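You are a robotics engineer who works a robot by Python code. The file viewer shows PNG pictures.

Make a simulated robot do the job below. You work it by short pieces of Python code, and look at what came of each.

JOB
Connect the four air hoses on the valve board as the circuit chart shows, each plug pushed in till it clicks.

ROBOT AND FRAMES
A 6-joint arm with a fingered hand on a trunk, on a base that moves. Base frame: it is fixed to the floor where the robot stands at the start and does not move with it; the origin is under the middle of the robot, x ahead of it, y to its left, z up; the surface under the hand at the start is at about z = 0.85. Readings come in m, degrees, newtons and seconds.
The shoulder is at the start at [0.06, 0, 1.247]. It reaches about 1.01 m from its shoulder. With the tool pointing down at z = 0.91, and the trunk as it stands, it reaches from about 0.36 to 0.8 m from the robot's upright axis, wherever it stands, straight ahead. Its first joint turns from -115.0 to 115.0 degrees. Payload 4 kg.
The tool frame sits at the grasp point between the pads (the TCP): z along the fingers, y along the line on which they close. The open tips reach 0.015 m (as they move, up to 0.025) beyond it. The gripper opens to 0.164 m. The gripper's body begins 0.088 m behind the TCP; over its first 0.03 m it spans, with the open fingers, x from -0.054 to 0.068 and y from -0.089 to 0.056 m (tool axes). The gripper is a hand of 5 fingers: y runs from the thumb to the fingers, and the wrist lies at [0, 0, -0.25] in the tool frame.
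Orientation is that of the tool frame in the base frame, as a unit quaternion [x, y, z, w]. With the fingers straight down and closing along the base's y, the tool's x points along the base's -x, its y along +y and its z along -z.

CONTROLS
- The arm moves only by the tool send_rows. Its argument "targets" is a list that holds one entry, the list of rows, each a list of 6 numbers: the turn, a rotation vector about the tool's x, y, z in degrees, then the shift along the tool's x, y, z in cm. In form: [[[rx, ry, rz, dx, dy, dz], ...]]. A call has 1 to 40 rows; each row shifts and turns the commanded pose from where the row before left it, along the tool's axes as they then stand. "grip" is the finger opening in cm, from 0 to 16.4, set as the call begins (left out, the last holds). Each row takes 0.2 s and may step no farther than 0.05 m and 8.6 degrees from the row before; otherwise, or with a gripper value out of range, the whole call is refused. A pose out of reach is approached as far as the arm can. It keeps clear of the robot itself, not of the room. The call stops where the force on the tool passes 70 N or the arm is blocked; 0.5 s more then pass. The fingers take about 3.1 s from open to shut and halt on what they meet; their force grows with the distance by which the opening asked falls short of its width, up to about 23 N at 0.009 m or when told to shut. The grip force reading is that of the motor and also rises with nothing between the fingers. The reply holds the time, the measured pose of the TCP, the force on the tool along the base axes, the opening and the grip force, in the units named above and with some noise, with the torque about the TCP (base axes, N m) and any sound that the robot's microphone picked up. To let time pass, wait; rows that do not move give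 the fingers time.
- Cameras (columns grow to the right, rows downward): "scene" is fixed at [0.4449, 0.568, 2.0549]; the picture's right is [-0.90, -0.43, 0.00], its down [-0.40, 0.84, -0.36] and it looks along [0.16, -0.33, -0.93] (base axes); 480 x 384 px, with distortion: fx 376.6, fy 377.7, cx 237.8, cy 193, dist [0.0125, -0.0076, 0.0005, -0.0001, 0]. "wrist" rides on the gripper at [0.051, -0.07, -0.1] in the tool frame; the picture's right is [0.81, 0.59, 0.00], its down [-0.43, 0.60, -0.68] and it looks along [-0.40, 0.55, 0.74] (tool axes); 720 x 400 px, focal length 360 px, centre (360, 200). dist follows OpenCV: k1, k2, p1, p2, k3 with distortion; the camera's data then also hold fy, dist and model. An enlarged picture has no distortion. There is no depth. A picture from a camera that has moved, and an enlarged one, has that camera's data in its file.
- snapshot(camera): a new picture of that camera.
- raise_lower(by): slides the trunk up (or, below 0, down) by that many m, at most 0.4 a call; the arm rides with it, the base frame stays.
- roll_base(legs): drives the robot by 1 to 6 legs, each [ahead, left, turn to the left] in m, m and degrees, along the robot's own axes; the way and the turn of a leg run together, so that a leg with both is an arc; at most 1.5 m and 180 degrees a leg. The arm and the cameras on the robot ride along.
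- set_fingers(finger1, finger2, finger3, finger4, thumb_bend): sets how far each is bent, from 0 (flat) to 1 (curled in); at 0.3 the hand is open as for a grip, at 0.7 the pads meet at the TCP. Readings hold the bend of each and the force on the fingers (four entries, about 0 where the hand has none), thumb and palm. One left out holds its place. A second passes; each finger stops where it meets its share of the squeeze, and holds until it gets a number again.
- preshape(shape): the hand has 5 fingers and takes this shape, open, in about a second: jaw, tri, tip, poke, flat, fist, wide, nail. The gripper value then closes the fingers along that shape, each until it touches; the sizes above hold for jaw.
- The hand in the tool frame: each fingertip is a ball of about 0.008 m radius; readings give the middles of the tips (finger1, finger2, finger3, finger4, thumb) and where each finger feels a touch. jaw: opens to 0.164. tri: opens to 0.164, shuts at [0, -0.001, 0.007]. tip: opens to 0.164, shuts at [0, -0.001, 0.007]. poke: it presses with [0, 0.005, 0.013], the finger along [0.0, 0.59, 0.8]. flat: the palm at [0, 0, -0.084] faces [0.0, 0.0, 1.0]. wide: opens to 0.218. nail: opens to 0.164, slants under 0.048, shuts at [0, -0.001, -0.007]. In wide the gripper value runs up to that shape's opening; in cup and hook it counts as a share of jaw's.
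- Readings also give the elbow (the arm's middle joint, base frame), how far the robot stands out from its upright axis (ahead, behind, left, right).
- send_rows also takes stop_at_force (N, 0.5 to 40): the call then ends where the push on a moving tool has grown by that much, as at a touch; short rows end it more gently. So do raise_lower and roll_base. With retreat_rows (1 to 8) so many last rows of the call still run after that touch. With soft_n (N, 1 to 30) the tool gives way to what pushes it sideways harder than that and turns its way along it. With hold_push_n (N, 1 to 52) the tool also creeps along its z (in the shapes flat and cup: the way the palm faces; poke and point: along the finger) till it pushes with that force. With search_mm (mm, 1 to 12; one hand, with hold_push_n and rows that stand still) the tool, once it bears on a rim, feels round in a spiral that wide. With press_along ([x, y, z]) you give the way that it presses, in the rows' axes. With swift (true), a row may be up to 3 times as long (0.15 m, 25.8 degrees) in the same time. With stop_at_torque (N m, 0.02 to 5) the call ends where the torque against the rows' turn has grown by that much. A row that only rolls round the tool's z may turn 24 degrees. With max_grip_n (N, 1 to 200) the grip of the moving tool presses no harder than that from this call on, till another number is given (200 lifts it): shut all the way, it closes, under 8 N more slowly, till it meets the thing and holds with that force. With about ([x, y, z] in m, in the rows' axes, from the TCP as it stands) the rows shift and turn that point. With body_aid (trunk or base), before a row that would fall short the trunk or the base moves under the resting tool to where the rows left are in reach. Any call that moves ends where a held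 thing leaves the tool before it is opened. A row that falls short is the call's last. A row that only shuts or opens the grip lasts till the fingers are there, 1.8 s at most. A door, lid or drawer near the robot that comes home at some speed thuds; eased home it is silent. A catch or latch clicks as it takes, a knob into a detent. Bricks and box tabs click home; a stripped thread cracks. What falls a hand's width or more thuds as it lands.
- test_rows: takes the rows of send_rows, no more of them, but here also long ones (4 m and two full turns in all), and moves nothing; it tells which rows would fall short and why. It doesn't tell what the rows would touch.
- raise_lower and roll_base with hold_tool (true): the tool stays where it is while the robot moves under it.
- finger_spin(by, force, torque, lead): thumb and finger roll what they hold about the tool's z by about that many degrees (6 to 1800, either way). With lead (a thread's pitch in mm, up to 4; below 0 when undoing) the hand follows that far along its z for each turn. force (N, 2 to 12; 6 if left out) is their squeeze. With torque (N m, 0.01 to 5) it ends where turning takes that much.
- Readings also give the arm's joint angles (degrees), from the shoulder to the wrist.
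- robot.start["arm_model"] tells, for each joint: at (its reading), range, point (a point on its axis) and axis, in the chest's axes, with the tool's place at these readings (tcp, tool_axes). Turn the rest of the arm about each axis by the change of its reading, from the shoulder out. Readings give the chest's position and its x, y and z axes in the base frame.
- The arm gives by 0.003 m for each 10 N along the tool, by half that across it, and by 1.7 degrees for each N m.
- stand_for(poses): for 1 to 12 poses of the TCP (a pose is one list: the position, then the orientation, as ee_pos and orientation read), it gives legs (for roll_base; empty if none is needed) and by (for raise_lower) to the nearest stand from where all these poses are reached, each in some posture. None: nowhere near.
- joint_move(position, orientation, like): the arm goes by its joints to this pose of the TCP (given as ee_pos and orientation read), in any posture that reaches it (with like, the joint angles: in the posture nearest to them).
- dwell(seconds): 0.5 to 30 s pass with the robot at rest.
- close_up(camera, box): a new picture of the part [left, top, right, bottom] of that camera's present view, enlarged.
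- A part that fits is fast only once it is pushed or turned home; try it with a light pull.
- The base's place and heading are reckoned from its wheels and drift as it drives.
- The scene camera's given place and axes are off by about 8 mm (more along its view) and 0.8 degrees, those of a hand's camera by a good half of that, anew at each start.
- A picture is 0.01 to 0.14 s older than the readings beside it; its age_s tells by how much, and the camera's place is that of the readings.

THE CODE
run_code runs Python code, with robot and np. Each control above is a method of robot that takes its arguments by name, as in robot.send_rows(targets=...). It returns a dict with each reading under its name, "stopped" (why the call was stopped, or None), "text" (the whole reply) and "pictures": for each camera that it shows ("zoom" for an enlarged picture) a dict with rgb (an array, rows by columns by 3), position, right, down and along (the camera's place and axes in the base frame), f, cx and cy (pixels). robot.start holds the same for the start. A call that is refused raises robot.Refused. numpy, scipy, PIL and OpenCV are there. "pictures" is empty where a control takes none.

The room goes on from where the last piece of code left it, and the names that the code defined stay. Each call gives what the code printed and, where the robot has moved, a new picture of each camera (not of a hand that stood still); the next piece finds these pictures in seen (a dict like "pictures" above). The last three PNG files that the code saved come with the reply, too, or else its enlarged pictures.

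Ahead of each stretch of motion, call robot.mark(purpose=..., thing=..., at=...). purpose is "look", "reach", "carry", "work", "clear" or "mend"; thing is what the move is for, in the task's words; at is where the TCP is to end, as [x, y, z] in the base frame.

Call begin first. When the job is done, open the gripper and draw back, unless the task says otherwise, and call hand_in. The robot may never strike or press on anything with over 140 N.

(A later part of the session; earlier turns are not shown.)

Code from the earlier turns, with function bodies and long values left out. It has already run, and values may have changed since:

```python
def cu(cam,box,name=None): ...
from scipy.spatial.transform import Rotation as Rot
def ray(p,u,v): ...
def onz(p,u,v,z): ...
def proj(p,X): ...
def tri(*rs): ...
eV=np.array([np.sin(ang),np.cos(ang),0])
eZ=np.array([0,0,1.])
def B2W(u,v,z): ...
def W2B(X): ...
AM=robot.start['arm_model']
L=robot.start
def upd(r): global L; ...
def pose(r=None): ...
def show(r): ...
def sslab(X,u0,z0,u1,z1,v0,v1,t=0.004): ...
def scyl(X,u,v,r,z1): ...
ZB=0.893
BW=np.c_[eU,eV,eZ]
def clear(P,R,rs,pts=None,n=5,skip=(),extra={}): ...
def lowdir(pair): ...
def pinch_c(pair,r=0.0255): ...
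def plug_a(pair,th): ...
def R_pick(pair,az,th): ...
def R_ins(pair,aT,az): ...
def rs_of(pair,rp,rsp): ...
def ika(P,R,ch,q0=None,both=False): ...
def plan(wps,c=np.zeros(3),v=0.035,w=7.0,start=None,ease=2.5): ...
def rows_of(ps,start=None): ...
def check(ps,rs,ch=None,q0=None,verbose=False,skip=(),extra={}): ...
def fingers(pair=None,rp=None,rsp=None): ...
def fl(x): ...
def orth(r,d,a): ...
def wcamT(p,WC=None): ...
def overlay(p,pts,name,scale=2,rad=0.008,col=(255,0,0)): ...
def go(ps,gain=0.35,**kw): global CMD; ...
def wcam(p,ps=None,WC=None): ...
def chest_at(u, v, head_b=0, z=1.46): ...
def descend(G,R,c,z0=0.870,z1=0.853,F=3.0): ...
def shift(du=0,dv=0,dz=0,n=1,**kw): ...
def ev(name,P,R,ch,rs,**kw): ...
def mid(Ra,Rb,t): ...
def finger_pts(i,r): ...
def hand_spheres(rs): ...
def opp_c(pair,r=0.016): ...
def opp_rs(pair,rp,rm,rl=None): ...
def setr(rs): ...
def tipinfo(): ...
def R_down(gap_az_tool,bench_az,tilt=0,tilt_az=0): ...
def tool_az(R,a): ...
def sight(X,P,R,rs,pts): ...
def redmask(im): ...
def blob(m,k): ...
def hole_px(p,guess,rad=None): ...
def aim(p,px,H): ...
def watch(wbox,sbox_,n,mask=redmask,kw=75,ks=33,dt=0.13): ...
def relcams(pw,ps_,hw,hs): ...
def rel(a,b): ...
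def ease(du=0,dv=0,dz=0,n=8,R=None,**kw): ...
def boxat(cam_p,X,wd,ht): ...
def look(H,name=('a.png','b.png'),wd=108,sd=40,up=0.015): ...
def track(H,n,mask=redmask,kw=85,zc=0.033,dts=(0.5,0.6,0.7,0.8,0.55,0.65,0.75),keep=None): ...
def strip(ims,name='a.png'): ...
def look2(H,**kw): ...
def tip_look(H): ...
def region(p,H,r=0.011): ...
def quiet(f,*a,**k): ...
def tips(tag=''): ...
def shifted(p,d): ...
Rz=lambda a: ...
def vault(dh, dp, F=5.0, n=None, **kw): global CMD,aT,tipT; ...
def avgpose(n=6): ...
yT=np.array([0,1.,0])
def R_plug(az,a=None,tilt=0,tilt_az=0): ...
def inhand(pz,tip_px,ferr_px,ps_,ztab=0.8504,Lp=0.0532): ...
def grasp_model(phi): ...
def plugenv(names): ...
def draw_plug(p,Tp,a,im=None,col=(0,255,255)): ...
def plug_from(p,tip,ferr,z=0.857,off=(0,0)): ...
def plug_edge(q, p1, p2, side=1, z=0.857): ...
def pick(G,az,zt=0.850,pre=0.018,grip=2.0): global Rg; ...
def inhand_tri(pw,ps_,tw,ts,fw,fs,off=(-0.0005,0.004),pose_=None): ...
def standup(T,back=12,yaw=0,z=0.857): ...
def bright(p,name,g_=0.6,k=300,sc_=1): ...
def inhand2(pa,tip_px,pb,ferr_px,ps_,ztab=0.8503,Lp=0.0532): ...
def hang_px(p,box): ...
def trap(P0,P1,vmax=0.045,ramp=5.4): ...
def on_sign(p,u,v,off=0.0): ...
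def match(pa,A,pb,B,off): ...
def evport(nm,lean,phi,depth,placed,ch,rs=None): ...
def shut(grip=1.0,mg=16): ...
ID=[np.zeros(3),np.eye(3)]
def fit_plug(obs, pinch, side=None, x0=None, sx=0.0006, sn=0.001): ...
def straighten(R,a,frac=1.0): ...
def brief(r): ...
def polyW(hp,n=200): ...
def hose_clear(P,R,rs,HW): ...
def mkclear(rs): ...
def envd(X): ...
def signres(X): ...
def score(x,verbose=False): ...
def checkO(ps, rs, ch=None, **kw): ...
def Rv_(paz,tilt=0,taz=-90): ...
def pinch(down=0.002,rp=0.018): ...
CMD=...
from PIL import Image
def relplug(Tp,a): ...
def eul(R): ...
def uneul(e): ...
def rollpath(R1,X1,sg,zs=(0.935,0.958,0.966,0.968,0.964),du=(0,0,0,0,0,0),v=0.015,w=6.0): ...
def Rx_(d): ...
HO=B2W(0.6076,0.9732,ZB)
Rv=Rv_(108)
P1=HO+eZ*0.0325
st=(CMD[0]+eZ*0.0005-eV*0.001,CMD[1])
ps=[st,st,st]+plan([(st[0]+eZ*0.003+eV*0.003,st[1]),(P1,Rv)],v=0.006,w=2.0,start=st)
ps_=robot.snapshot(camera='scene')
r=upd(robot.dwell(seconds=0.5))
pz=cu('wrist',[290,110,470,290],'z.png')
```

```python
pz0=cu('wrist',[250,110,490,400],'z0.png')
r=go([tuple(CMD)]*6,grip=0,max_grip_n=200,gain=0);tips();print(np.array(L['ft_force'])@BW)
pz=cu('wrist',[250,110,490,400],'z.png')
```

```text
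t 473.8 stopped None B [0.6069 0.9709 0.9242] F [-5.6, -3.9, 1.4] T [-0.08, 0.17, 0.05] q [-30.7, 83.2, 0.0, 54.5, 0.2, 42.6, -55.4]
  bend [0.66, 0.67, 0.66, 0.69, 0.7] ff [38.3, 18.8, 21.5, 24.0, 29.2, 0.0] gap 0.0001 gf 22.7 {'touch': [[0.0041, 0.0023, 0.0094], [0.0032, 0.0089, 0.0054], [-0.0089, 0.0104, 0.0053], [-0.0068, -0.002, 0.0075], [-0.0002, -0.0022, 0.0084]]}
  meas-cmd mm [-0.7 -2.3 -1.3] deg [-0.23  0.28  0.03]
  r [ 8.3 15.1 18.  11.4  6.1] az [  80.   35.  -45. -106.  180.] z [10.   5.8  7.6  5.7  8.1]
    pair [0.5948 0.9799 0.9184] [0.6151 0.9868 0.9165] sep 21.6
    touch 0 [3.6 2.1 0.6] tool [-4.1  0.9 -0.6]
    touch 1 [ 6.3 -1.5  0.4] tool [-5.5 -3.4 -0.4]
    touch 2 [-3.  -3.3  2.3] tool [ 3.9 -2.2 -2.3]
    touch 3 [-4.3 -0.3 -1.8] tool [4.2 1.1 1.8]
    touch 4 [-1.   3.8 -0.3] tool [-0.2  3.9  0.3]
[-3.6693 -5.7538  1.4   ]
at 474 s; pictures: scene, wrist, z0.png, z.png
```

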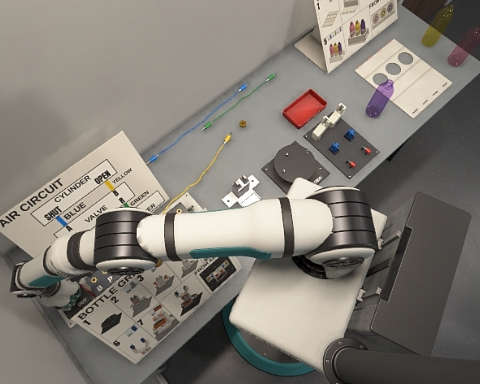

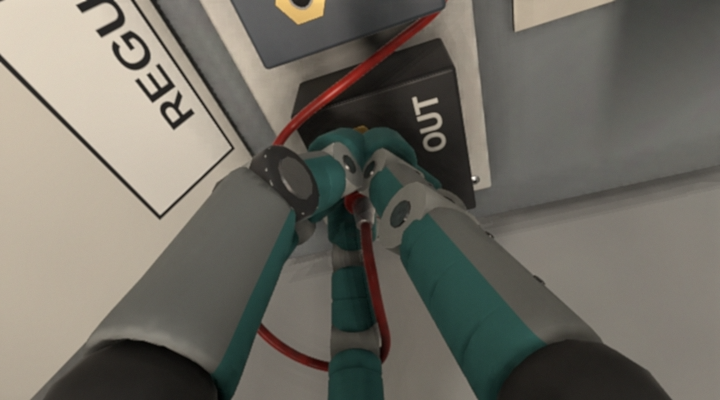

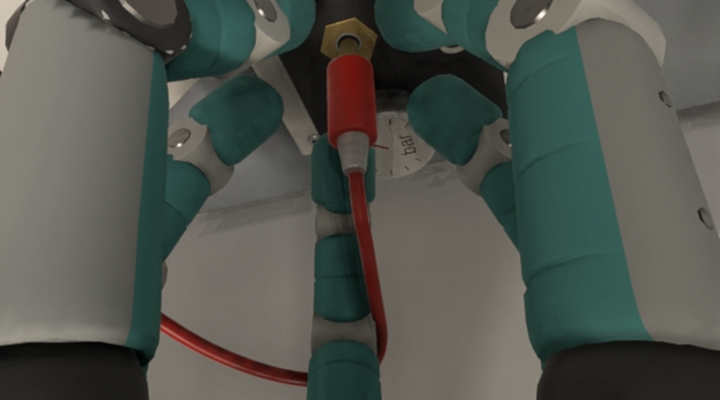

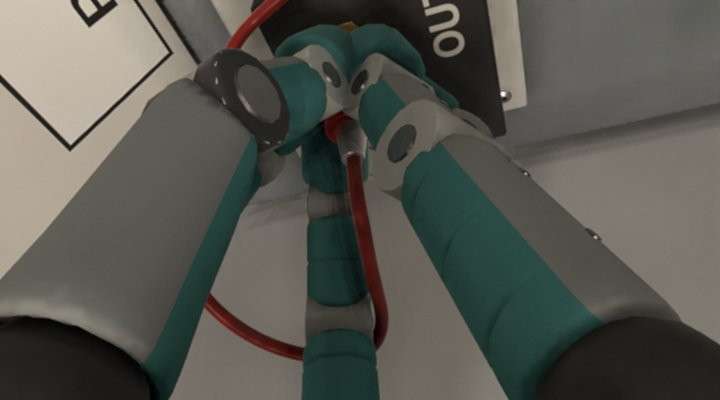

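```python
robot.mark(purpose='work',thing='press red plug into OUT',at=[float(x) for x in CMD[0]-eZ*0.012])
P0=CMD[0]+B2W(-0.0010,-0.0018,0)
ps=[(P0-eZ*z_,CMD[1]) for z_ in np.arange(0.0005,0.0106,0.0020)]
r=go(ps,gain=0);brief(r);tips();print(np.array(L['ft_force'])@BW)
```

```text
t 475.2 stopped None B [0.6057 0.9701 0.9209] F [-5.7, -4.6, 14.5] T [0.02, 0.13, 0.02] q [-30.6, 83.8, 0.0, 54.1, 0.3, 42.1, -55.5]
  bend [0.67, 0.68, 0.66, 0.69, 0.7] ff [36.3, 20.3, 21.7, 28.9, 32.3, 0.0] gap 0.0001 gf 23.2 {'touch': [[0.0032, 0.0022, 0.0093], [0.002, 0.0089, 0.006], [-0.01, 0.0093, 0.0058], [-0.0064, -0.0021, 0.006], [-0.0005, -0.0021, 0.0081]]}
  meas-cmd mm [-0.9 -1.3  5.9] deg [-0.15  0.07 -0.2 ]
  t 475.2 z 0.9209 cmd 0.915 F [-5.7, -4.6, 14.5] heard None None
  r [ 7.6 14.  16.6 10.1  6.1] az [  79.   26.  -54. -113.  180.] z [10.5  4.9  5.7  5.6  8.1]
    pair [0.596  0.9802 0.916 ] [0.6155 0.9835 0.9152] sep 19.7
    touch 0 [3.9 2.1 1.2] tool [-4.3  0.8 -1.2]
    touch 1 [ 5.  -2.3 -1.1] tool [-4.1 -3.7  1.1]
    touch 2 [-3.1 -1.5 -0.1] tool [ 3.4 -0.5  0.1]
    touch 3 [-3.3  0.9 -0.4] tool [2.9 1.9 0.4]
    touch 4 [-0.7  4.  -0. ] tool [-0.5  4.   0. ]
[-3.4924 -6.4384 14.5   ]
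at 475 s; pictures: scene, wrist
```

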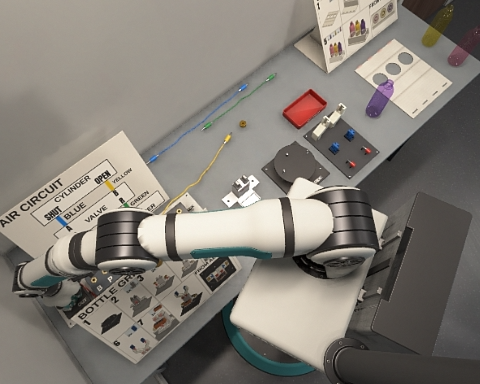

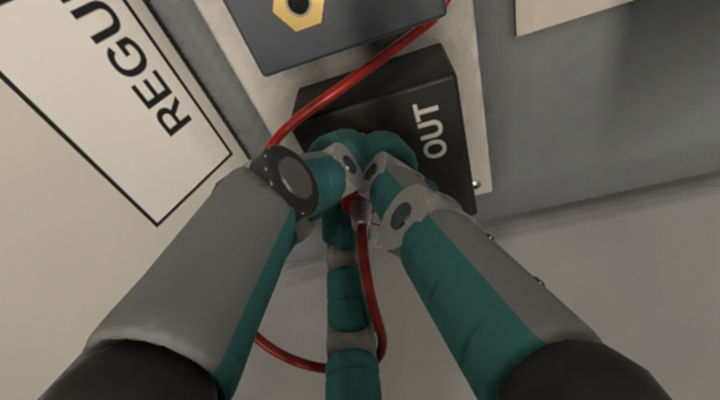

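```python
pzB=cu('wrist',[305,180,425,247],'zB.png')
pS=cu('scene',[20,260,100,324],'zS.png')
qi=wcam(pzB,ID)
for X in ([0,0,-0.012],[0,0,-0.002],[-0.002,0.004,-0.012],[-0.002,0.004,-0.002]): print(X,proj(qi,np.array(X)))
print((CMD[1]@np.array([1,0,0]))@BW,(CMD[1]@yT)@BW)
```

```text
[0, 0, -0.012] [337.3626 160.6716]
[0, 0, -0.002] [336.9117  47.2619]
[-0.002, 0.004, -0.012] [349.5365 214.5953]
[-0.002, 0.004, -0.002] [348.43   100.7643]
[-0.9511 -0.309   0.    ] [-0.309   0.9511 -0.    ]
at 475 s; pictures: zB.png, zS.png
```

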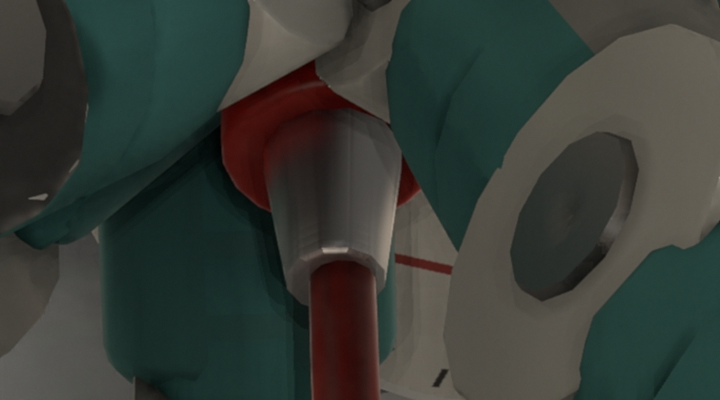

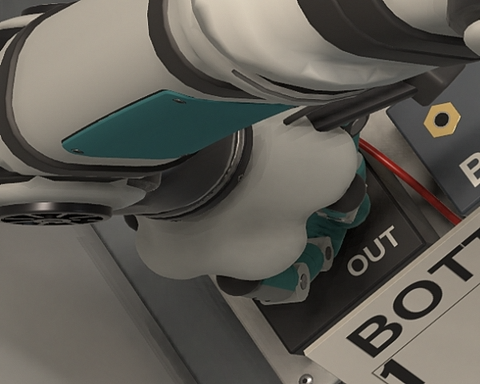

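```python
r=go([(CMD[0]+B2W(-0.0007,-0.0013,0.0005),CMD[1]),(CMD[0]+B2W(-0.0014,-0.0026,0.0005),CMD[1]),(CMD[0]+B2W(-0.0014,-0.0026,0),CMD[1]),(CMD[0]+B2W(-0.0014,-0.0026,0),CMD[1])],gain=0);brief(r);print(np.array(L['ft_force'])@BW)
pzB=cu('wrist',[305,180,425,247],'zB.png')
```

```text
t 476.1 stopped None B [0.6047 0.9692 0.9193] F [-4.6, -2.0, 9.7] T [0.01, 0.02, 0.02] q [-30.6, 83.3, 0.0, 55.3, 0.3, 41.1, -55.5]
  bend [0.67, 0.68, 0.66, 0.69, 0.7] ff [33.4, 20.7, 22.1, 29.5, 30.9, 0.0] gap 0.0001 gf 23.0 {'touch': [[0.0026, 0.0033, 0.0093], [0.002, 0.0099, 0.0062], [-0.0103, 0.0077, 0.006], [-0.0068, -0.0012, 0.0054], [-0.001, -0.0014, 0.008]]}
  meas-cmd mm [-0.5  0.4  4.3] deg [ 0.15 -0.07 -0.08]
  t 476.1 z 0.9193 cmd 0.915 F [-4.6, -2.0, 9.7] heard None None
[-3.477  -3.6153  9.7   ]
at 476 s; pictures: scene, wrist, zB.png
```

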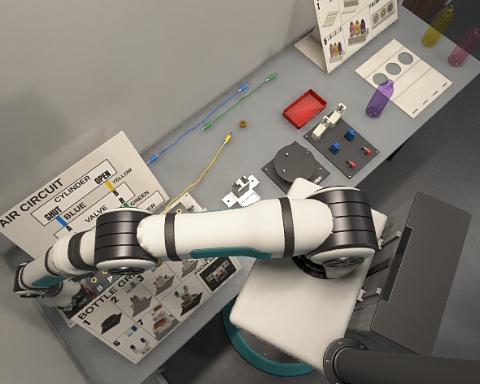

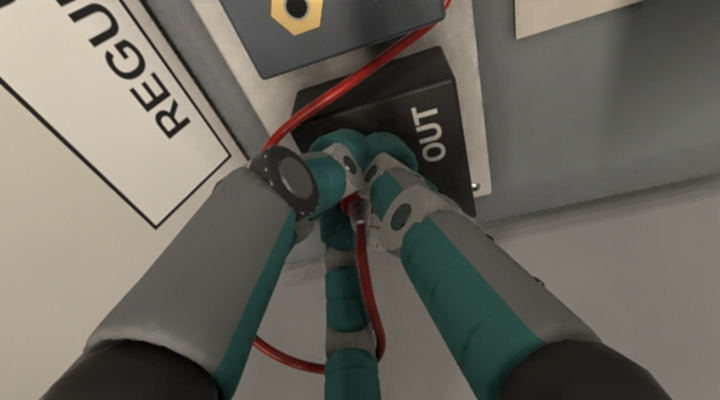

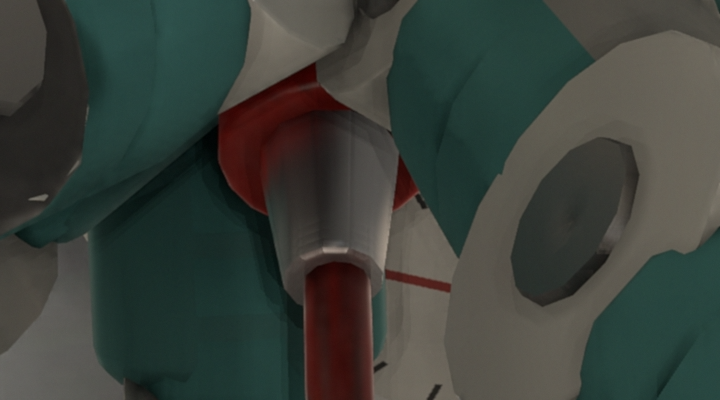

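```python
r=go([(CMD[0]+B2W(-0.0009,-0.0009,-0.0005),CMD[1]),(CMD[0]+B2W(-0.0017,-0.0017,-0.002),CMD[1]),(CMD[0]+B2W(-0.0017,-0.0017,-0.004),CMD[1]),(CMD[0]+B2W(-0.0017,-0.0017,-0.005),CMD[1])],gain=0);brief(r);print(np.array(L['ft_force'])@BW)
pzB=cu('wrist',[305,180,425,247],'zB.png')
```

```text
t 477.3 stopped None B [0.6048 0.9689 0.9153] F [-1.8, -0.2, 8.3] T [0.03, 0.03, 0.0] q [-30.6, 83.7, 0.0, 55.2, 0.3, 40.6, -55.5]
  bend [0.67, 0.68, 0.66, 0.69, 0.7] ff [31.2, 21.0, 21.9, 30.8, 30.4, 0.0] gap 0.0001 gf 22.4 {'touch': [[0.0032, 0.0031, 0.0099], [0.0015, 0.0101, 0.0064], [-0.0106, 0.008, 0.0063], [-0.0068, -0.0022, 0.0059], [-0.0019, -0.0014, 0.0065]], 'heard': 'snap'}
  meas-cmd mm [1.3 1.8 5.3] deg [ 0.29 -0.14 -0.08]
  >> heard: snap
  t 477.3 z 0.9153 cmd 0.91 F [-1.8, -0.2, 8.3] heard snap None
[-1.5846 -0.8769  8.3   ]
at 477 s; pictures: scene, wrist, zB.png
```

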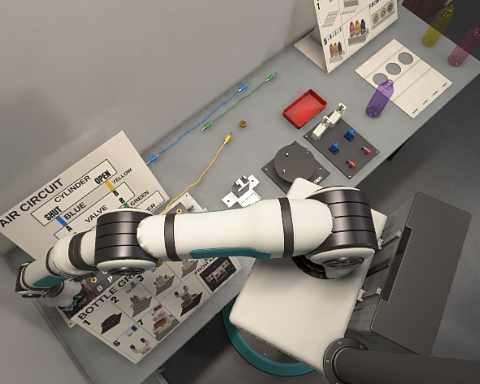

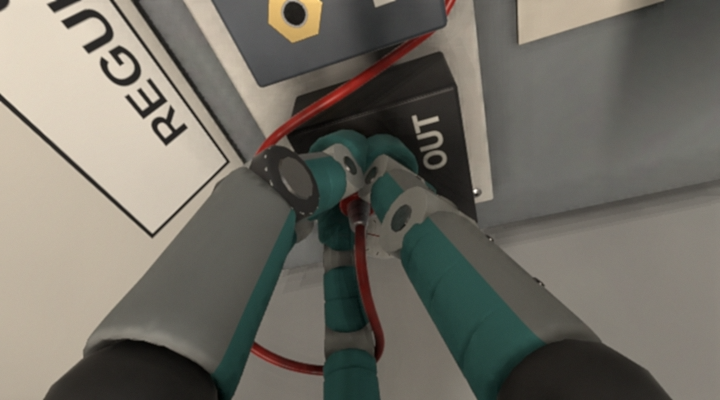

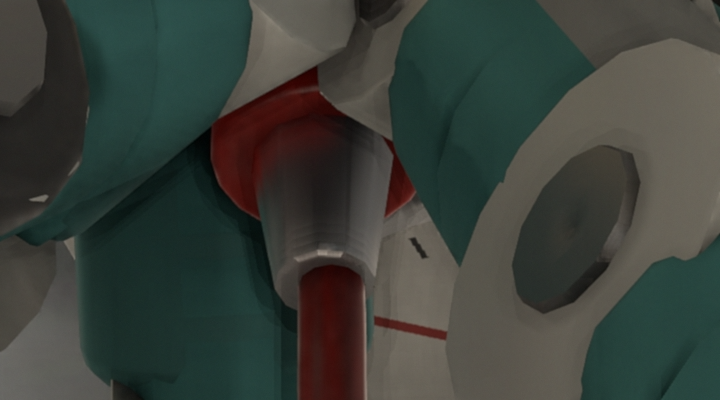

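```python
P0=CMD[0]+B2W(-0.0003,0,0)
r=go([(P0-eZ*z_,CMD[1]) for z_ in (0.002,0.004,0.006,0.007)],gain=0);brief(r)
n=0
while L['ft_force'][2]<27 and n<3:
    r=quiet(shift,dz=-min(0.004,(31-L['ft_force'][2])*0.00035),n=2,gain=0);brief(r);n+=1
tips();zb=pose()[0][2];print('bottom',zb)
```

```text
t 478.3 stopped None B [0.6039 0.9677 0.9133] F [-3.2, -1.5, 20.9] T [0.11, 0.02, 0.0] q [-30.6, 84.2, 0.0, 54.8, 0.3, 40.4, -55.5]
  bend [0.67, 0.68, 0.66, 0.69, 0.7] ff [32.7, 22.2, 22.3, 32.5, 32.7, 0.0] gap 0.0001 gf 23.4 {'touch': [[0.0026, 0.003, 0.0092], [0.0009, 0.0096, 0.0064], [-0.0112, 0.0074, 0.0056], [-0.0066, -0.0025, 0.0061], [-0.0018, -0.0026, 0.0071]]}
  meas-cmd mm [ 0.7  0.6 10.3] deg [ 0.7  -0.23 -0.08]
  t 478.3 z 0.9133 cmd 0.903 F [-3.2, -1.5, 20.9] heard None None
  t 479.0 z 0.9128 cmd 0.8995 F [-5.9, -5.3, 30.6] heard None None
  r [ 7.6 14.2 18.3 10.6  4.8] az [  69.   18.  -62. -116. -174.] z [9.9 5.5 5.6 6.  6.3]
    pair [0.5957 0.9795 0.9074] [0.6168 0.9813 0.9074] sep 21.2
    touch 0 [4.1 1.2 1. ] tool [-4.3 -0.1 -1. ]
    touch 1 [ 4.7 -2.4 -0.2] tool [-3.7 -3.7  0.2]
    touch 2 [-5.5 -2.7  0. ] tool [ 6.1 -0.9 -0.1]
    touch 3 [-3.5  1.2  0.6] tool [ 3.   2.2 -0.6]
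    touch 4 [ 0.7  3.5 -0.2] tool [-1.7  3.1  0.2]
bottom 0.9128
at 479 s; pictures: scene, wrist
```

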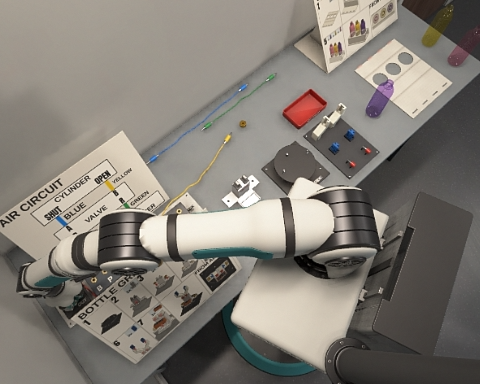

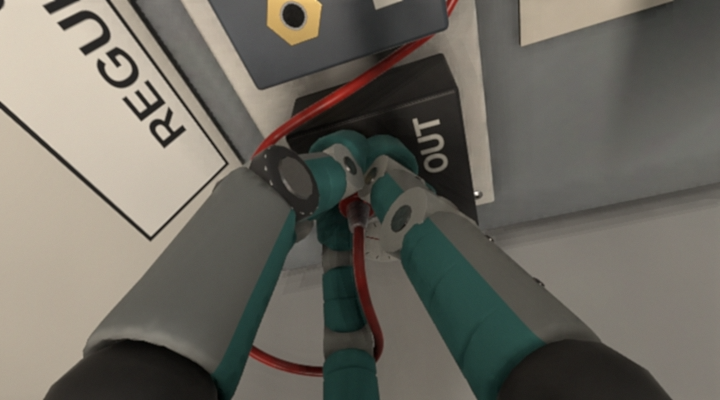

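```python
robot.mark(purpose='work',thing='pull check of red plug in OUT',at=[float(x) for x in CMD[0]+eZ*0.018])
def goz(z,n=2,du=0,dv=0,hold=0):
    d=B2W(du,dv,z-CMD[0][2]);ps=[(CMD[0]+d*(i+1)/n,CMD[1]) for i in range(n)];ps+=[ps[-1]]*hold
    r=quiet(go,ps,gain=0);brief(r);return r
goz(0.917,n=5,du=0.0005,dv=0.0005,hold=1)
n=0
while L['ft_force'][2]>-7.5 and n<3 and pose()[0][2]<zb+0.005:
    goz(CMD[0][2]+min(0.002,(L['ft_force'][2]+9)*0.0004),n=2,hold=1);n+=1
print(np.array(L['ft_force'])@BW)
```

```text
t 480.3 z 0.9153 cmd 0.917 F [1.6, 1.4, -0.3] heard None None
  t 481.0 z 0.9153 cmd 0.919 F [2.7, 0.9, -4.2] heard None None
  t 481.7 z 0.917 cmd 0.9209 F [4.1, 0.5, -5.4] heard None None
  t 482.4 z 0.9171 cmd 0.9224 F [2.9, 1.0, -3.5] heard None None
[ 2.2923  2.0384 -3.5   ]
at 482 s; pictures: scene, wrist
```

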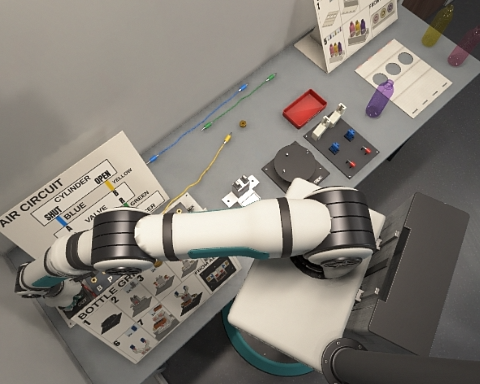

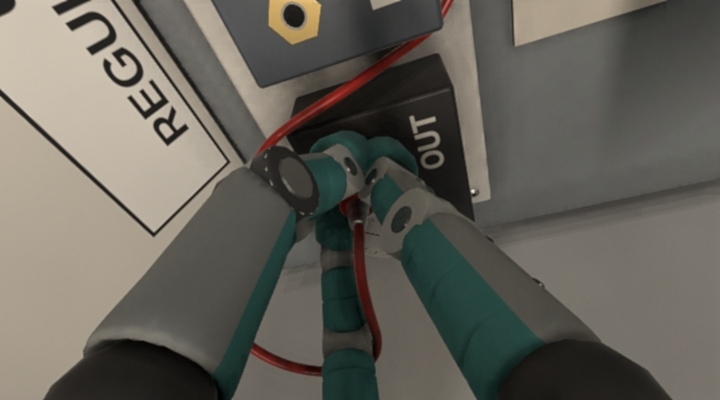

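```python
goz(CMD[0][2]+0.003,n=3,du=0.0007,dv=0.0005,hold=2);print(np.array(L['ft_force'])@BW)
pzB=cu('wrist',[305,180,425,247],'zB.png')
```

```text
t 483.5 z 0.9231 cmd 0.9254 F [-1.1, 1.1, -0.1] heard None None
[-1.4384  0.5923 -0.1   ]
at 484 s; pictures: scene, wrist, zB.png
```

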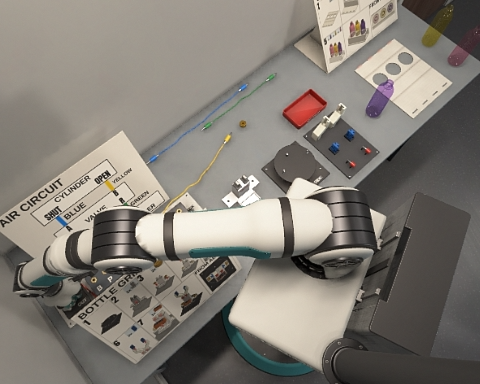

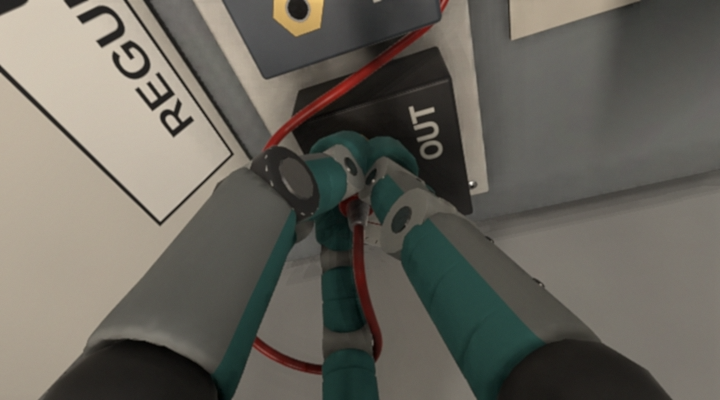

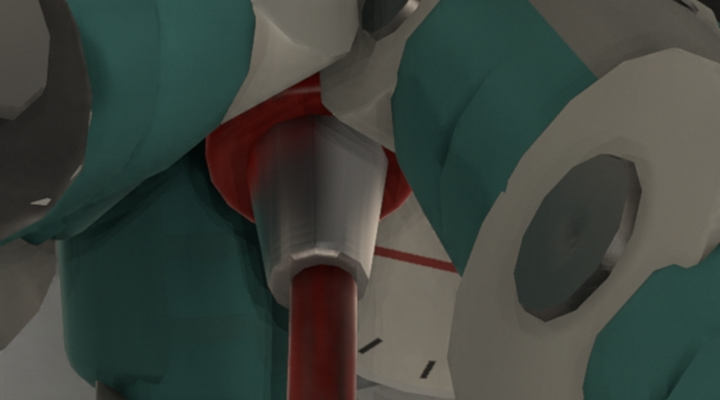

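```python
robot.mark(purpose='work',thing='lift red plug clear of OUT',at=[float(x) for x in CMD[0]+eZ*0.010])
goz(0.9355,n=4,hold=1);print(np.array(L['ft_force'])@BW,W2B(pose()[0]),W2B(CMD[0]))
pzA=cu('wrist',[300,95,420,162],'zA.png')
```

```text
t 484.8 z 0.9341 cmd 0.9355 F [0.6, 0.3, 0.3] heard pop None
[0.4385 0.5077 0.3   ] [0.6044 0.9675 0.9341] [0.6044 0.9681 0.9355]
at 485 s; pictures: scene, wrist, zA.png
```

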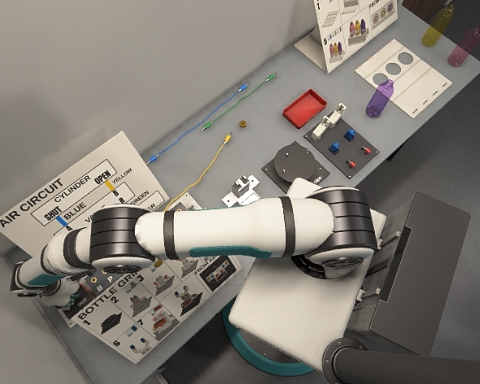

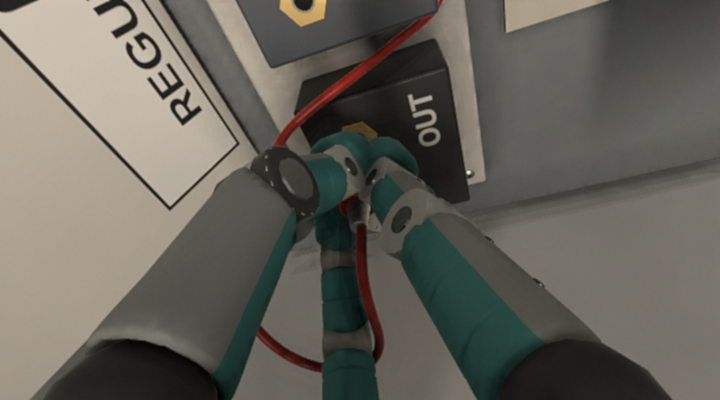

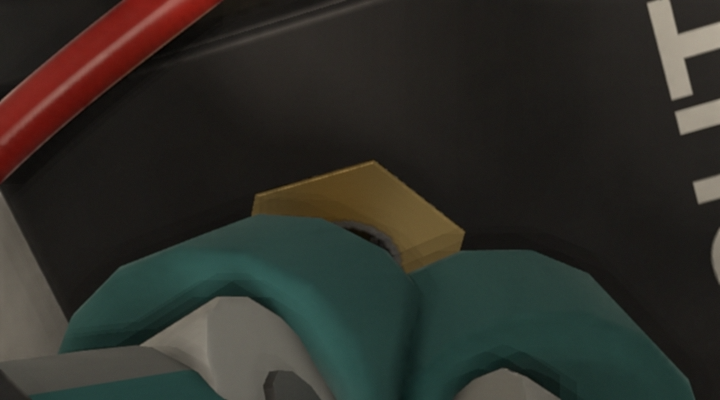

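```python
robot.mark(purpose='work',thing='press red plug into OUT',at=[float(x) for x in CMD[0]-eZ*0.022])
r=quiet(shift,dz=-0.0125,n=5,gain=0,stop_at_force=7);brief(r);print(np.array(L['ft_force'])@BW)
if not r['stopped']:
    goz(0.913,n=4);print(np.array(L['ft_force'])@BW)
    goz(0.907,n=3);print(np.array(L['ft_force'])@BW)
```

```text
t 486.2 z 0.9235 cmd 0.923 F [-2.6, 0.9, 2.7] heard None None
[-2.7462 -0.1692  2.7   ]
  t 487.2 z 0.9174 cmd 0.913 F [-2.4, -1.0, 11.5] heard None None
[-1.8308 -1.8461 11.5   ]
  t 488.0 z 0.9128 cmd 0.907 F [-5.9, -1.0, 18.3] heard snap None
[-5.0616 -3.1922 18.3   ]
at 488 s; pictures: scene, wrist
```

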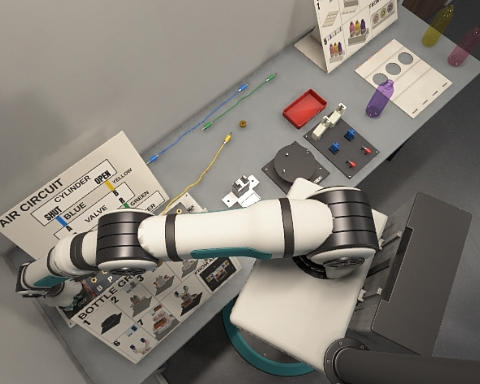

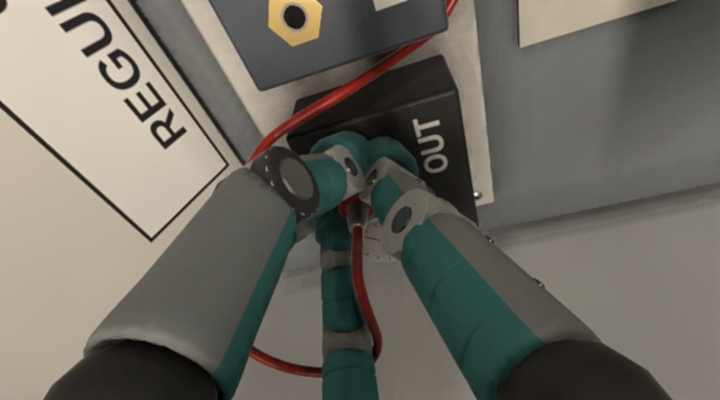

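```python
goz(0.9015,n=3,du=-0.002,dv=-0.0012,hold=1);print(np.array(L['ft_force'])@BW);zb=pose()[0][2]
robot.mark(purpose='work',thing='pull check of red plug in OUT',at=[float(x) for x in CMD[0]+eZ*0.018])
goz(0.9195,n=5,du=0.002,dv=0.0012,hold=2);print(np.array(L['ft_force'])@BW)
```

```text
t 488.9 z 0.9123 cmd 0.9015 F [-3.1, -4.5, 29.0] heard None None
[-1.1309 -5.3461 29.    ]
  t 490.5 z 0.9159 cmd 0.9195 F [-1.2, 2.1, -8.9] heard None None
[-1.9154  1.477  -8.9   ]
at 490 s; pictures: scene, wrist
```

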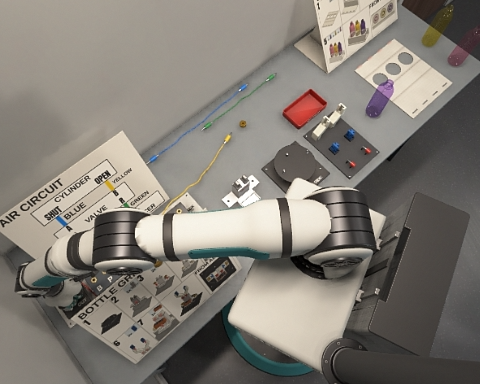

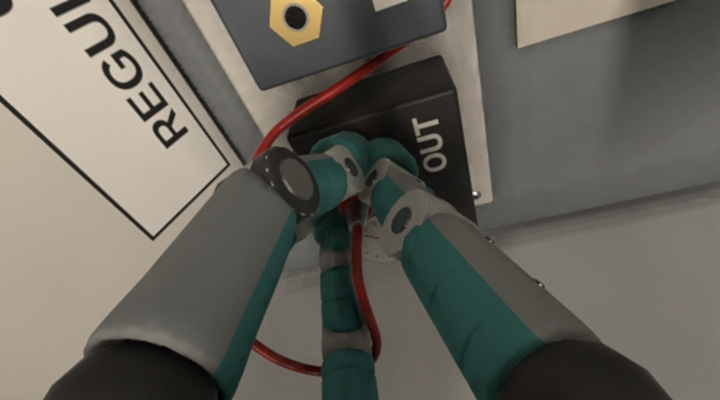

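```python
r=upd(robot.dwell(seconds=0.5));brief(r)
if r['ft_force'][2]<-6.5:
    robot.mark(purpose='clear',thing='red plug in OUT',at=[float(x) for x in CMD[0]+eZ*0.05])
    P0=CMD[0]+B2W(0.001,0.002,-0.004)
    r=go([(CMD[0]-eZ*0.003,CMD[1]),(P0,CMD[1]),(P0,CMD[1]),(P0,CMD[1]),(P0,CMD[1])],grip=3.2,gain=0);tips();print(np.array(L['ft_force'])@BW)
    pz=cu('wrist',[250,110,490,400],'z.png')
```

```text
t 491.0 z 0.9163 cmd 0.9195 F [-1.8, 2.3, -10.2] heard None None
t 492.4 stopped None B [0.6064 0.9681 0.9158] F [-1.7, -4.9, -1.2] T [0.1, -0.05, 0.0] q [-30.6, 83.9, 0.0, 54.9, 0.1, 41.0, -55.4]
  bend [0.62, 0.62, 0.63, 0.62, 0.62] ff [0.1, 0.0, 1.9, 0.1, 0.1, 0.0] gap 0.0334 gf 0.0 {'touch': [None, None, [-0.0098, 0.0256, 0.0116], None, None]}
  meas-cmd mm [ 1.  -2.   0.3] deg [ 0.25 -0.03 -0.08]
  r [24.2 23.9 24.2 24.8 23.4] az [ 106.   39.  -29. -105. -180.] z [6.4 5.7 4.5 6.1 5.9]
    pair [0.5863 0.981  0.9101] [0.6112 0.9918 0.9114] sep 27.2
    touch 2 [-3.3  3.7 -7.1] tool [2.  4.5 7.1]
[ 0.3153 -5.1769 -1.2   ]
at 492 s; pictures: scene, wrist, z.png
```

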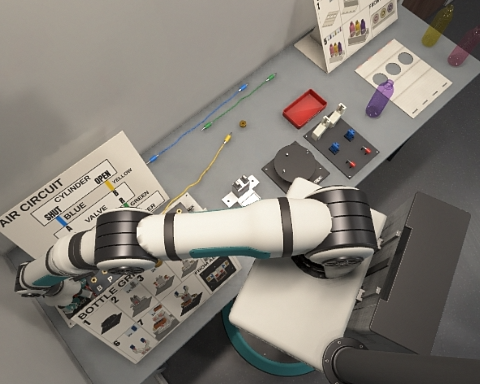

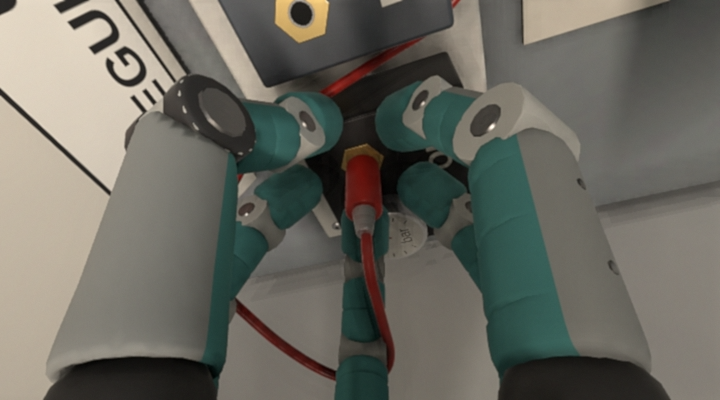

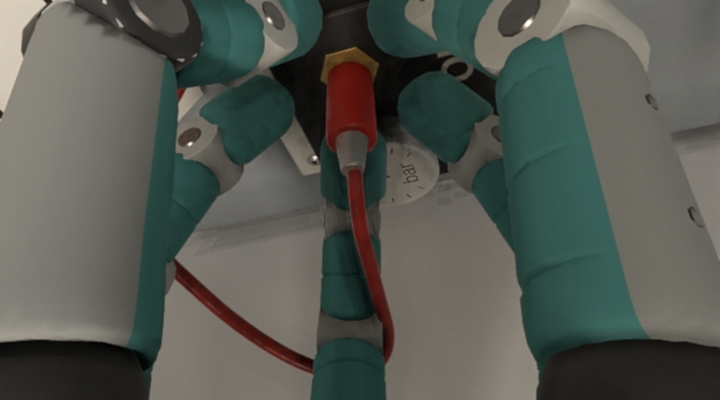

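```python
ps=plan([(CMD[0]+B2W(0,0.0005,0.012),CMD[1]),(CMD[0]+B2W(0,-0.002,0.030),CMD[1])],v=0.005)
r=go(ps,gain=0,stop_at_force=7);tips();print(np.array(L['ft_force'])@BW)
pz=cu('wrist',[180,20,540,400],'z.png')
```

```text
t 494.1 stopped stopped in row 6: the force on the tool changed by as much as was asked; the commanded pose now lies on the row's line, as far along as the tool got B [0.6047 0.9654 0.9285] F [-0.6, -3.4, -1.9] T [0.06, -0.02, -0.02] q [-30.6, 81.4, 0.0, 57.7, 0.0, 41.0, -55.2]
  bend [0.62, 0.62, 0.61, 0.62, 0.62] ff [0.0, 0.0, 3.9, 0.0, 0.0, 0.0] gap 0.0328 gf 0.1 {'touch': [None, None, [-0.0115, 0.0155, 0.009], None, None]}
  meas-cmd mm [-0.7 -5.1 -0.1] deg [-0.19  0.18 -0.08]
  r [24.2 23.9 26.  24.1 23.4] az [ 106.   39.  -39. -107. -180.] z [6.4 5.7 7.4 6.5 5.9]
    pair [0.5845 0.9783 0.9228] [0.6142 0.9896 0.921 ] sep 31.8
    touch 2 [-3.3 -5.9 -1.6] tool [ 5.  -4.6  1.6]
[ 0.7538 -3.3692 -1.9   ]
at 494 s; pictures: scene, wrist, z.png
```

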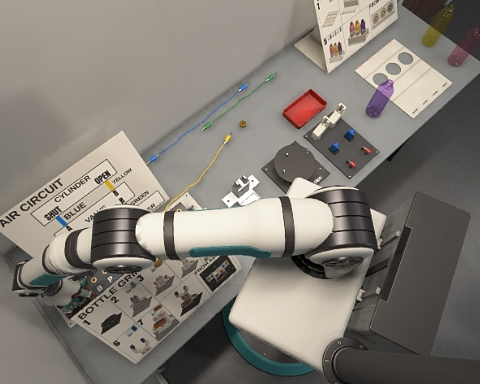

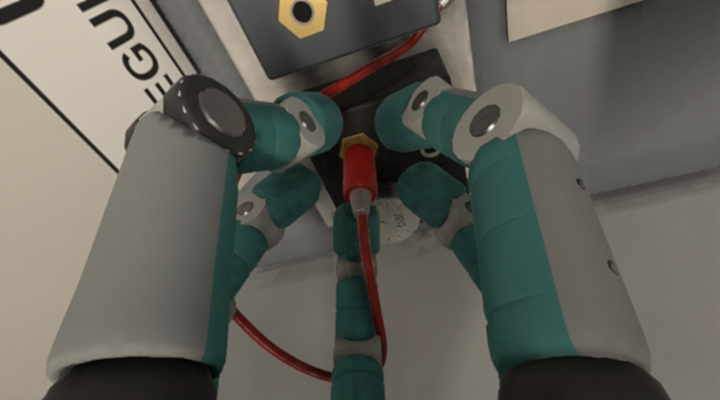

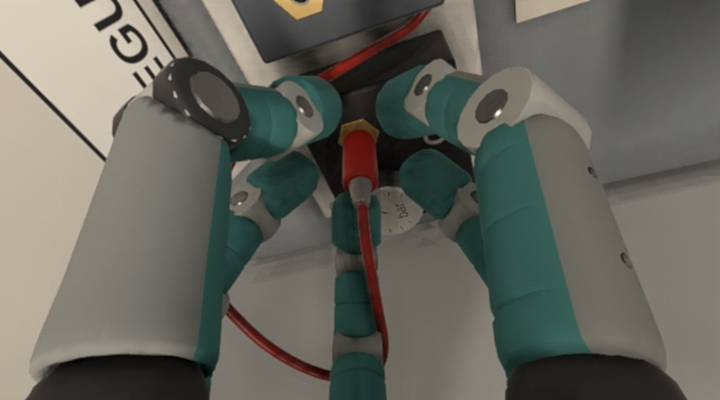

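```python
pzA=cu('wrist',[270,290,450,400],'zA.png')
pS=cu('scene',[15,250,95,314],'zS.png')
pS2=cu('scene',[60,215,200,327],'zS2.png')
```

```text
at 494 s; pictures: zA.png, zS.png, zS2.png
```

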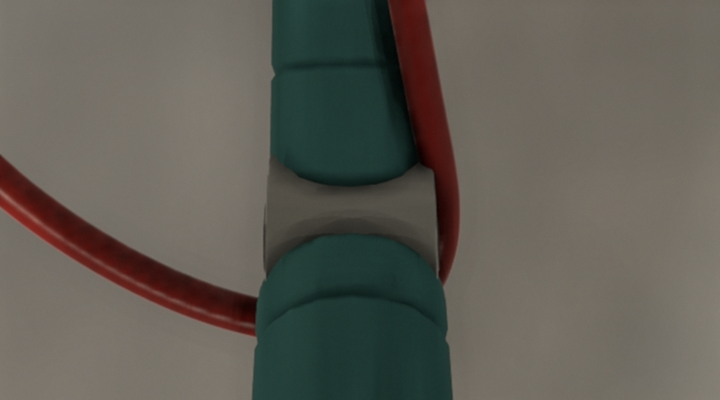

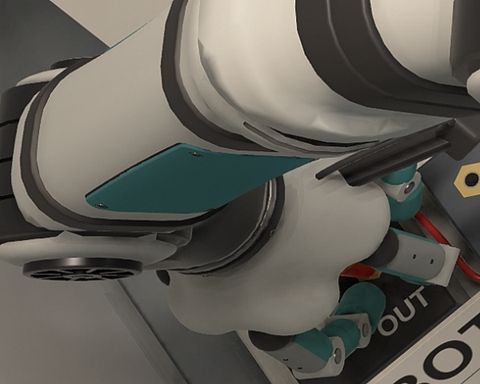

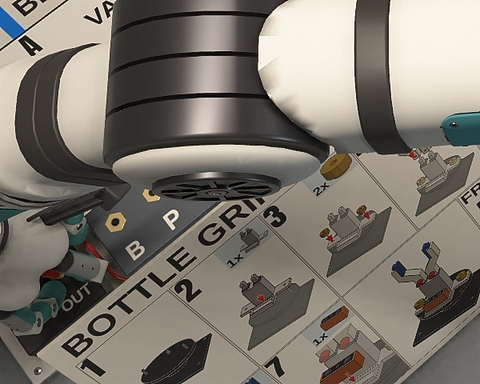

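```python
pw=robot.snapshot(camera='wrist')['pictures']['wrist']
Xp=onz(wcam(pw,pose()),362,214,ZB+0.0352);print('plug top',W2B(Xp))
ax=B2W(0.6058,0.9720,0)
wps=[(ax+eZ*0.9262,Rv_(100)),(ax+eZ*0.9262,Rv_(55)),(ax+eZ*0.928,Rv_(10)),(ax+eZ*0.930,Rv_(-15))]
ps=plan(wps,v=0.005,w=7.0);checkO(ps,[0.0245]*5,skip=('table',))
robot.mark(purpose='mend',thing='red hose wound on a finger',at=[float(x) for x in ps[-1][0]])
r=go(ps,gain=0,stop_at_force=8);tips();print(np.array(L['ft_force'])@BW)
```

```text
plug top [0.6092 0.9804 0.9282]
20 rows; qmin [-31.  81.  55.   0.  41. -55.] qmax [-31.  83.  58.   0.  42.  68.] maxstep [0. 1. 2. 0. 1. 7.] end [-31.  82.  56.   0.  42.  68.] 
    [(2, 'gauge', 'f2tip', 5), (17, 'blocks', 'f1tip', 1), (22, 'rib2', 'cam', 6), (34, 'lwall', 'cam', 19), (38, 'bsign', 'cam', 10)]
t 498.5 stopped None B [0.6036 0.9683 0.9306] F [0.7, 1.2, 0.2] T [0.01, -0.01, 0.01] q [-30.7, 81.1, 0.0, 57.9, -0.1, 40.9, 67.8]
  bend [0.62, 0.62, 0.62, 0.62, 0.62] ff [0.0, 0.0, 0.0, 0.0, 0.0, 0.1] gap 0.0328 gf 0.1 {}
  meas-cmd mm [-2.2 -3.7  0.6] deg [-0.08 -0.09  0.08]
  r [24.2 23.9 24.7 24.1 23.4] az [ 106.   39.  -39. -107. -180.] z [6.4 5.7 6.7 6.5 5.9]
    pair [0.6254 0.9782 0.9249] [0.6183 0.9485 0.9239] sep 30.6
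[0.1846 1.3769 0.2   ]
at 498 s; pictures: scene, wrist
```

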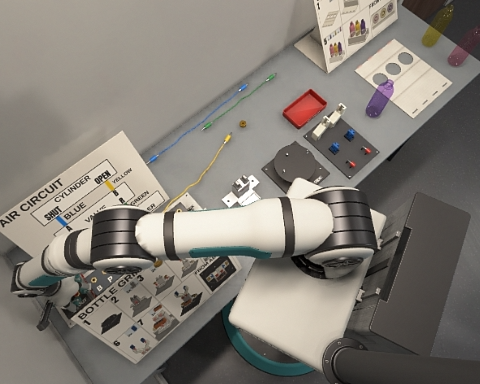

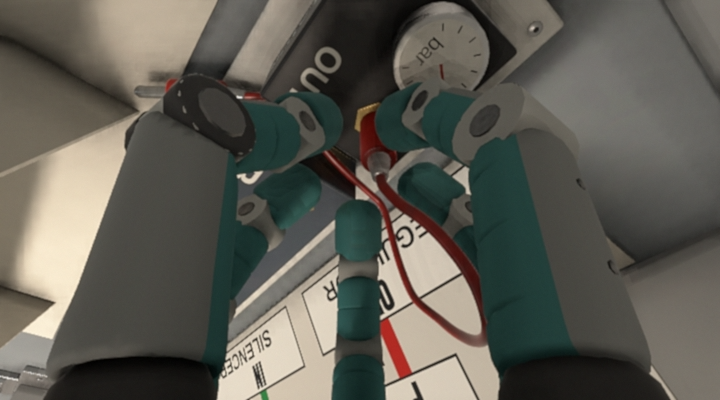

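```python
V1=wcam(robot.snapshot(camera='wrist')['pictures']['wrist'],pose())
V1z=wcam(cu('wrist',[110,40,350,174],'zA.png'),pose())
ps=plan([(CMD[0]+B2W(0.0,0.001,0.022),CMD[1]),(B2W(0.600,0.962,1.0),Rv_(-10))],v=0.012);checkO(ps,[0.0245]*5,skip=('table',))
robot.mark(purpose='clear',thing='red plug in OUT',at=[float(x) for x in ps[-1][0]])
r=go(ps,stop_at_force=4);print(np.array(L['ft_force'])@BW)
V2=wcam(robot.snapshot(camera='wrist')['pictures']['wrist'],pose());Image.fromarray(V2['rgb']).resize((1440,800),Image.BICUBIC).save('w.png')
```

```text
8 rows; qmin [-31.  70.  56.  -0.  41.  63.] qmax [-31.  82.  68.   0.  42.  68.] maxstep [0. 2. 2. 0. 1. 1.] end [-31.  70.  68.   0.  41.  63.] 
    [(10, 'gauge', 'f1tip', 0), (25, 'blocks', 'f1tip', 0), (33, 'lwall', 'cam', 1), (55, 'bsign', 'palm', 7), (59, 'air', 'f2prox', 0)]
t 501.8 stopped None B [0.5979 0.9572 0.9996] F [-0.5, 0.1, -1.4] T [0.03, 0.05, 0.0] q [-30.5, 69.8, 0.0, 69.4, 0.5, 41.0, 62.4]
  bend [0.62, 0.62, 0.62, 0.62, 0.62] ff [0.0, 0.0, 0.1, 0.1, 0.0, 0.1] gap 0.0326 gf 0.0 {}
  meas-cmd mm [-2.1 -4.8 -0.4] deg [ 0.04  0.41 -0.25]
[-0.5 -0.1 -1.4]
at 502 s; pictures: scene, wrist, zA.png, w.png
```

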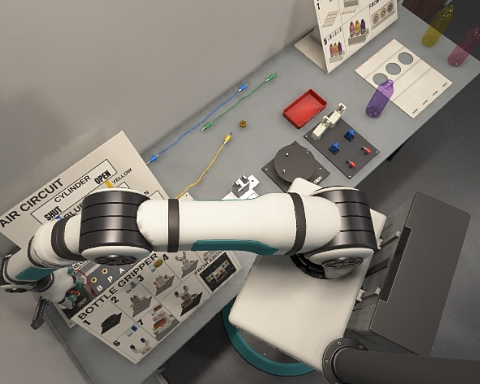

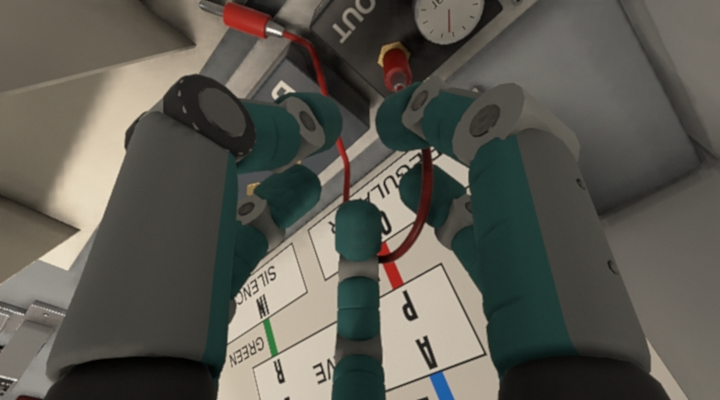

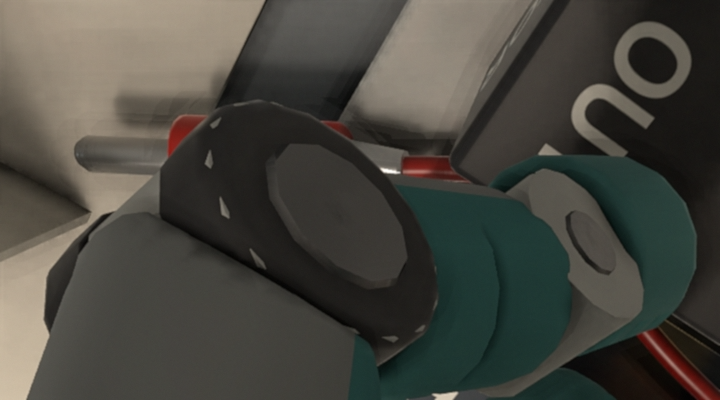

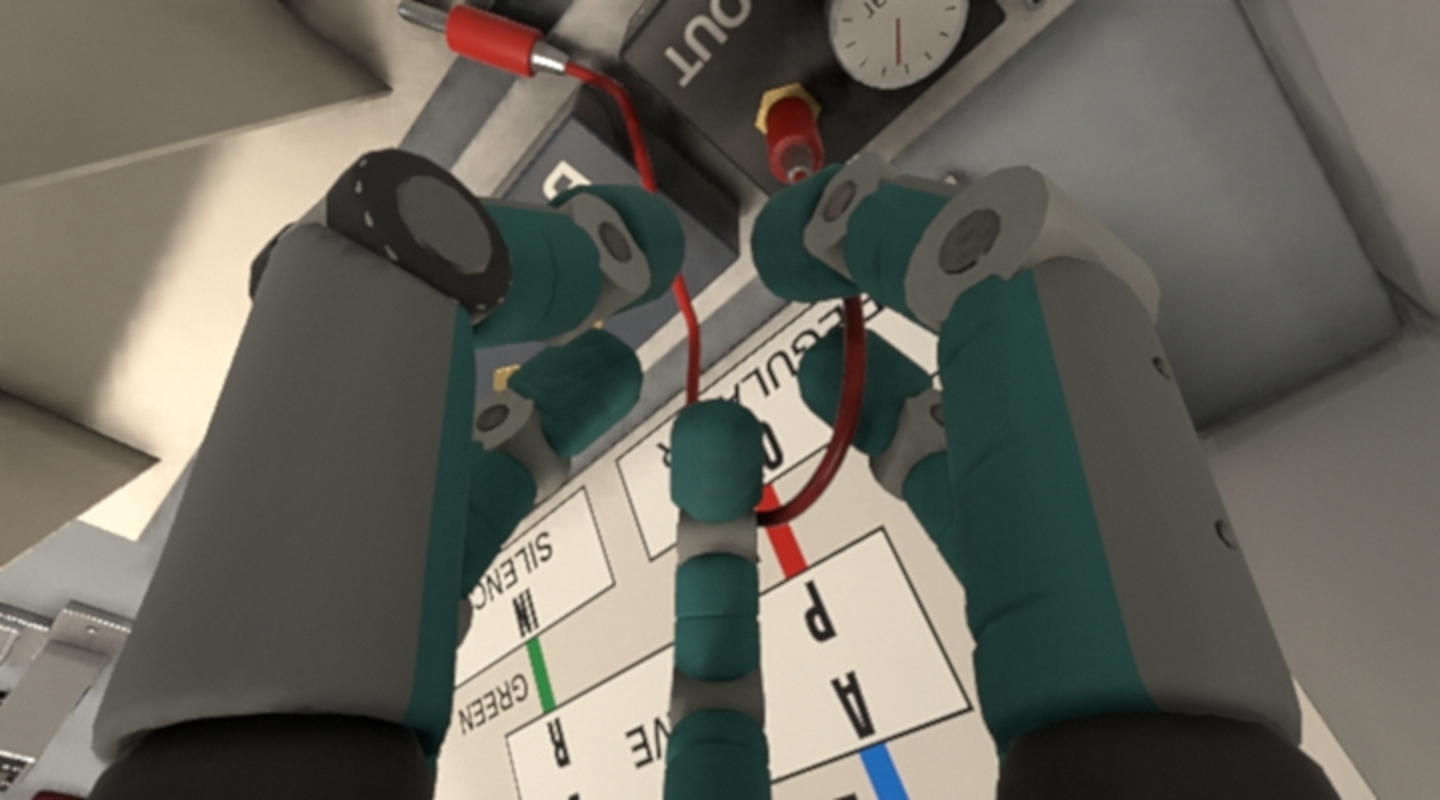

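```python
def tr(pa,a_,pb,b_,nm=''):
    X,e=tri(ray(pa,*a_),ray(pb,*b_));print(nm,W2B(X),np.round(e,4));return X
tipA=tr(V1z,(76,153),V2,(200,4),'tip');ferA=tr(V1z,(402,163),V2,(283,33.5),'ferrule end')
print(np.linalg.norm(tipA-ferA),((tipA-ferA)/np.linalg.norm(tipA-ferA))@BW)
tr(V1,(380,177),V2,(399,88),'OUT top')
V2z=wcam(cu('wrist',[180,0,420,134],'zA.png'),pose())
V2y=wcam(cu('wrist',[280,120,460,280],'zB.png'),pose())
Image.fromarray(V1['rgb']).resize((1440,800),Image.BICUBIC).save('w.png')
```

```text
tip [0.5154 0.9185 0.8854] [0.0032 0.0032]
ferrule end [0.557  0.9245 0.8494] [0.0006 0.0006]
0.055319856123045866 [-0.752  -0.1088  0.6501]
OUT top [0.6097 0.9725 0.9257] [0.0002 0.0002]
at 502 s; pictures: zA.png, zB.png, w.png
```

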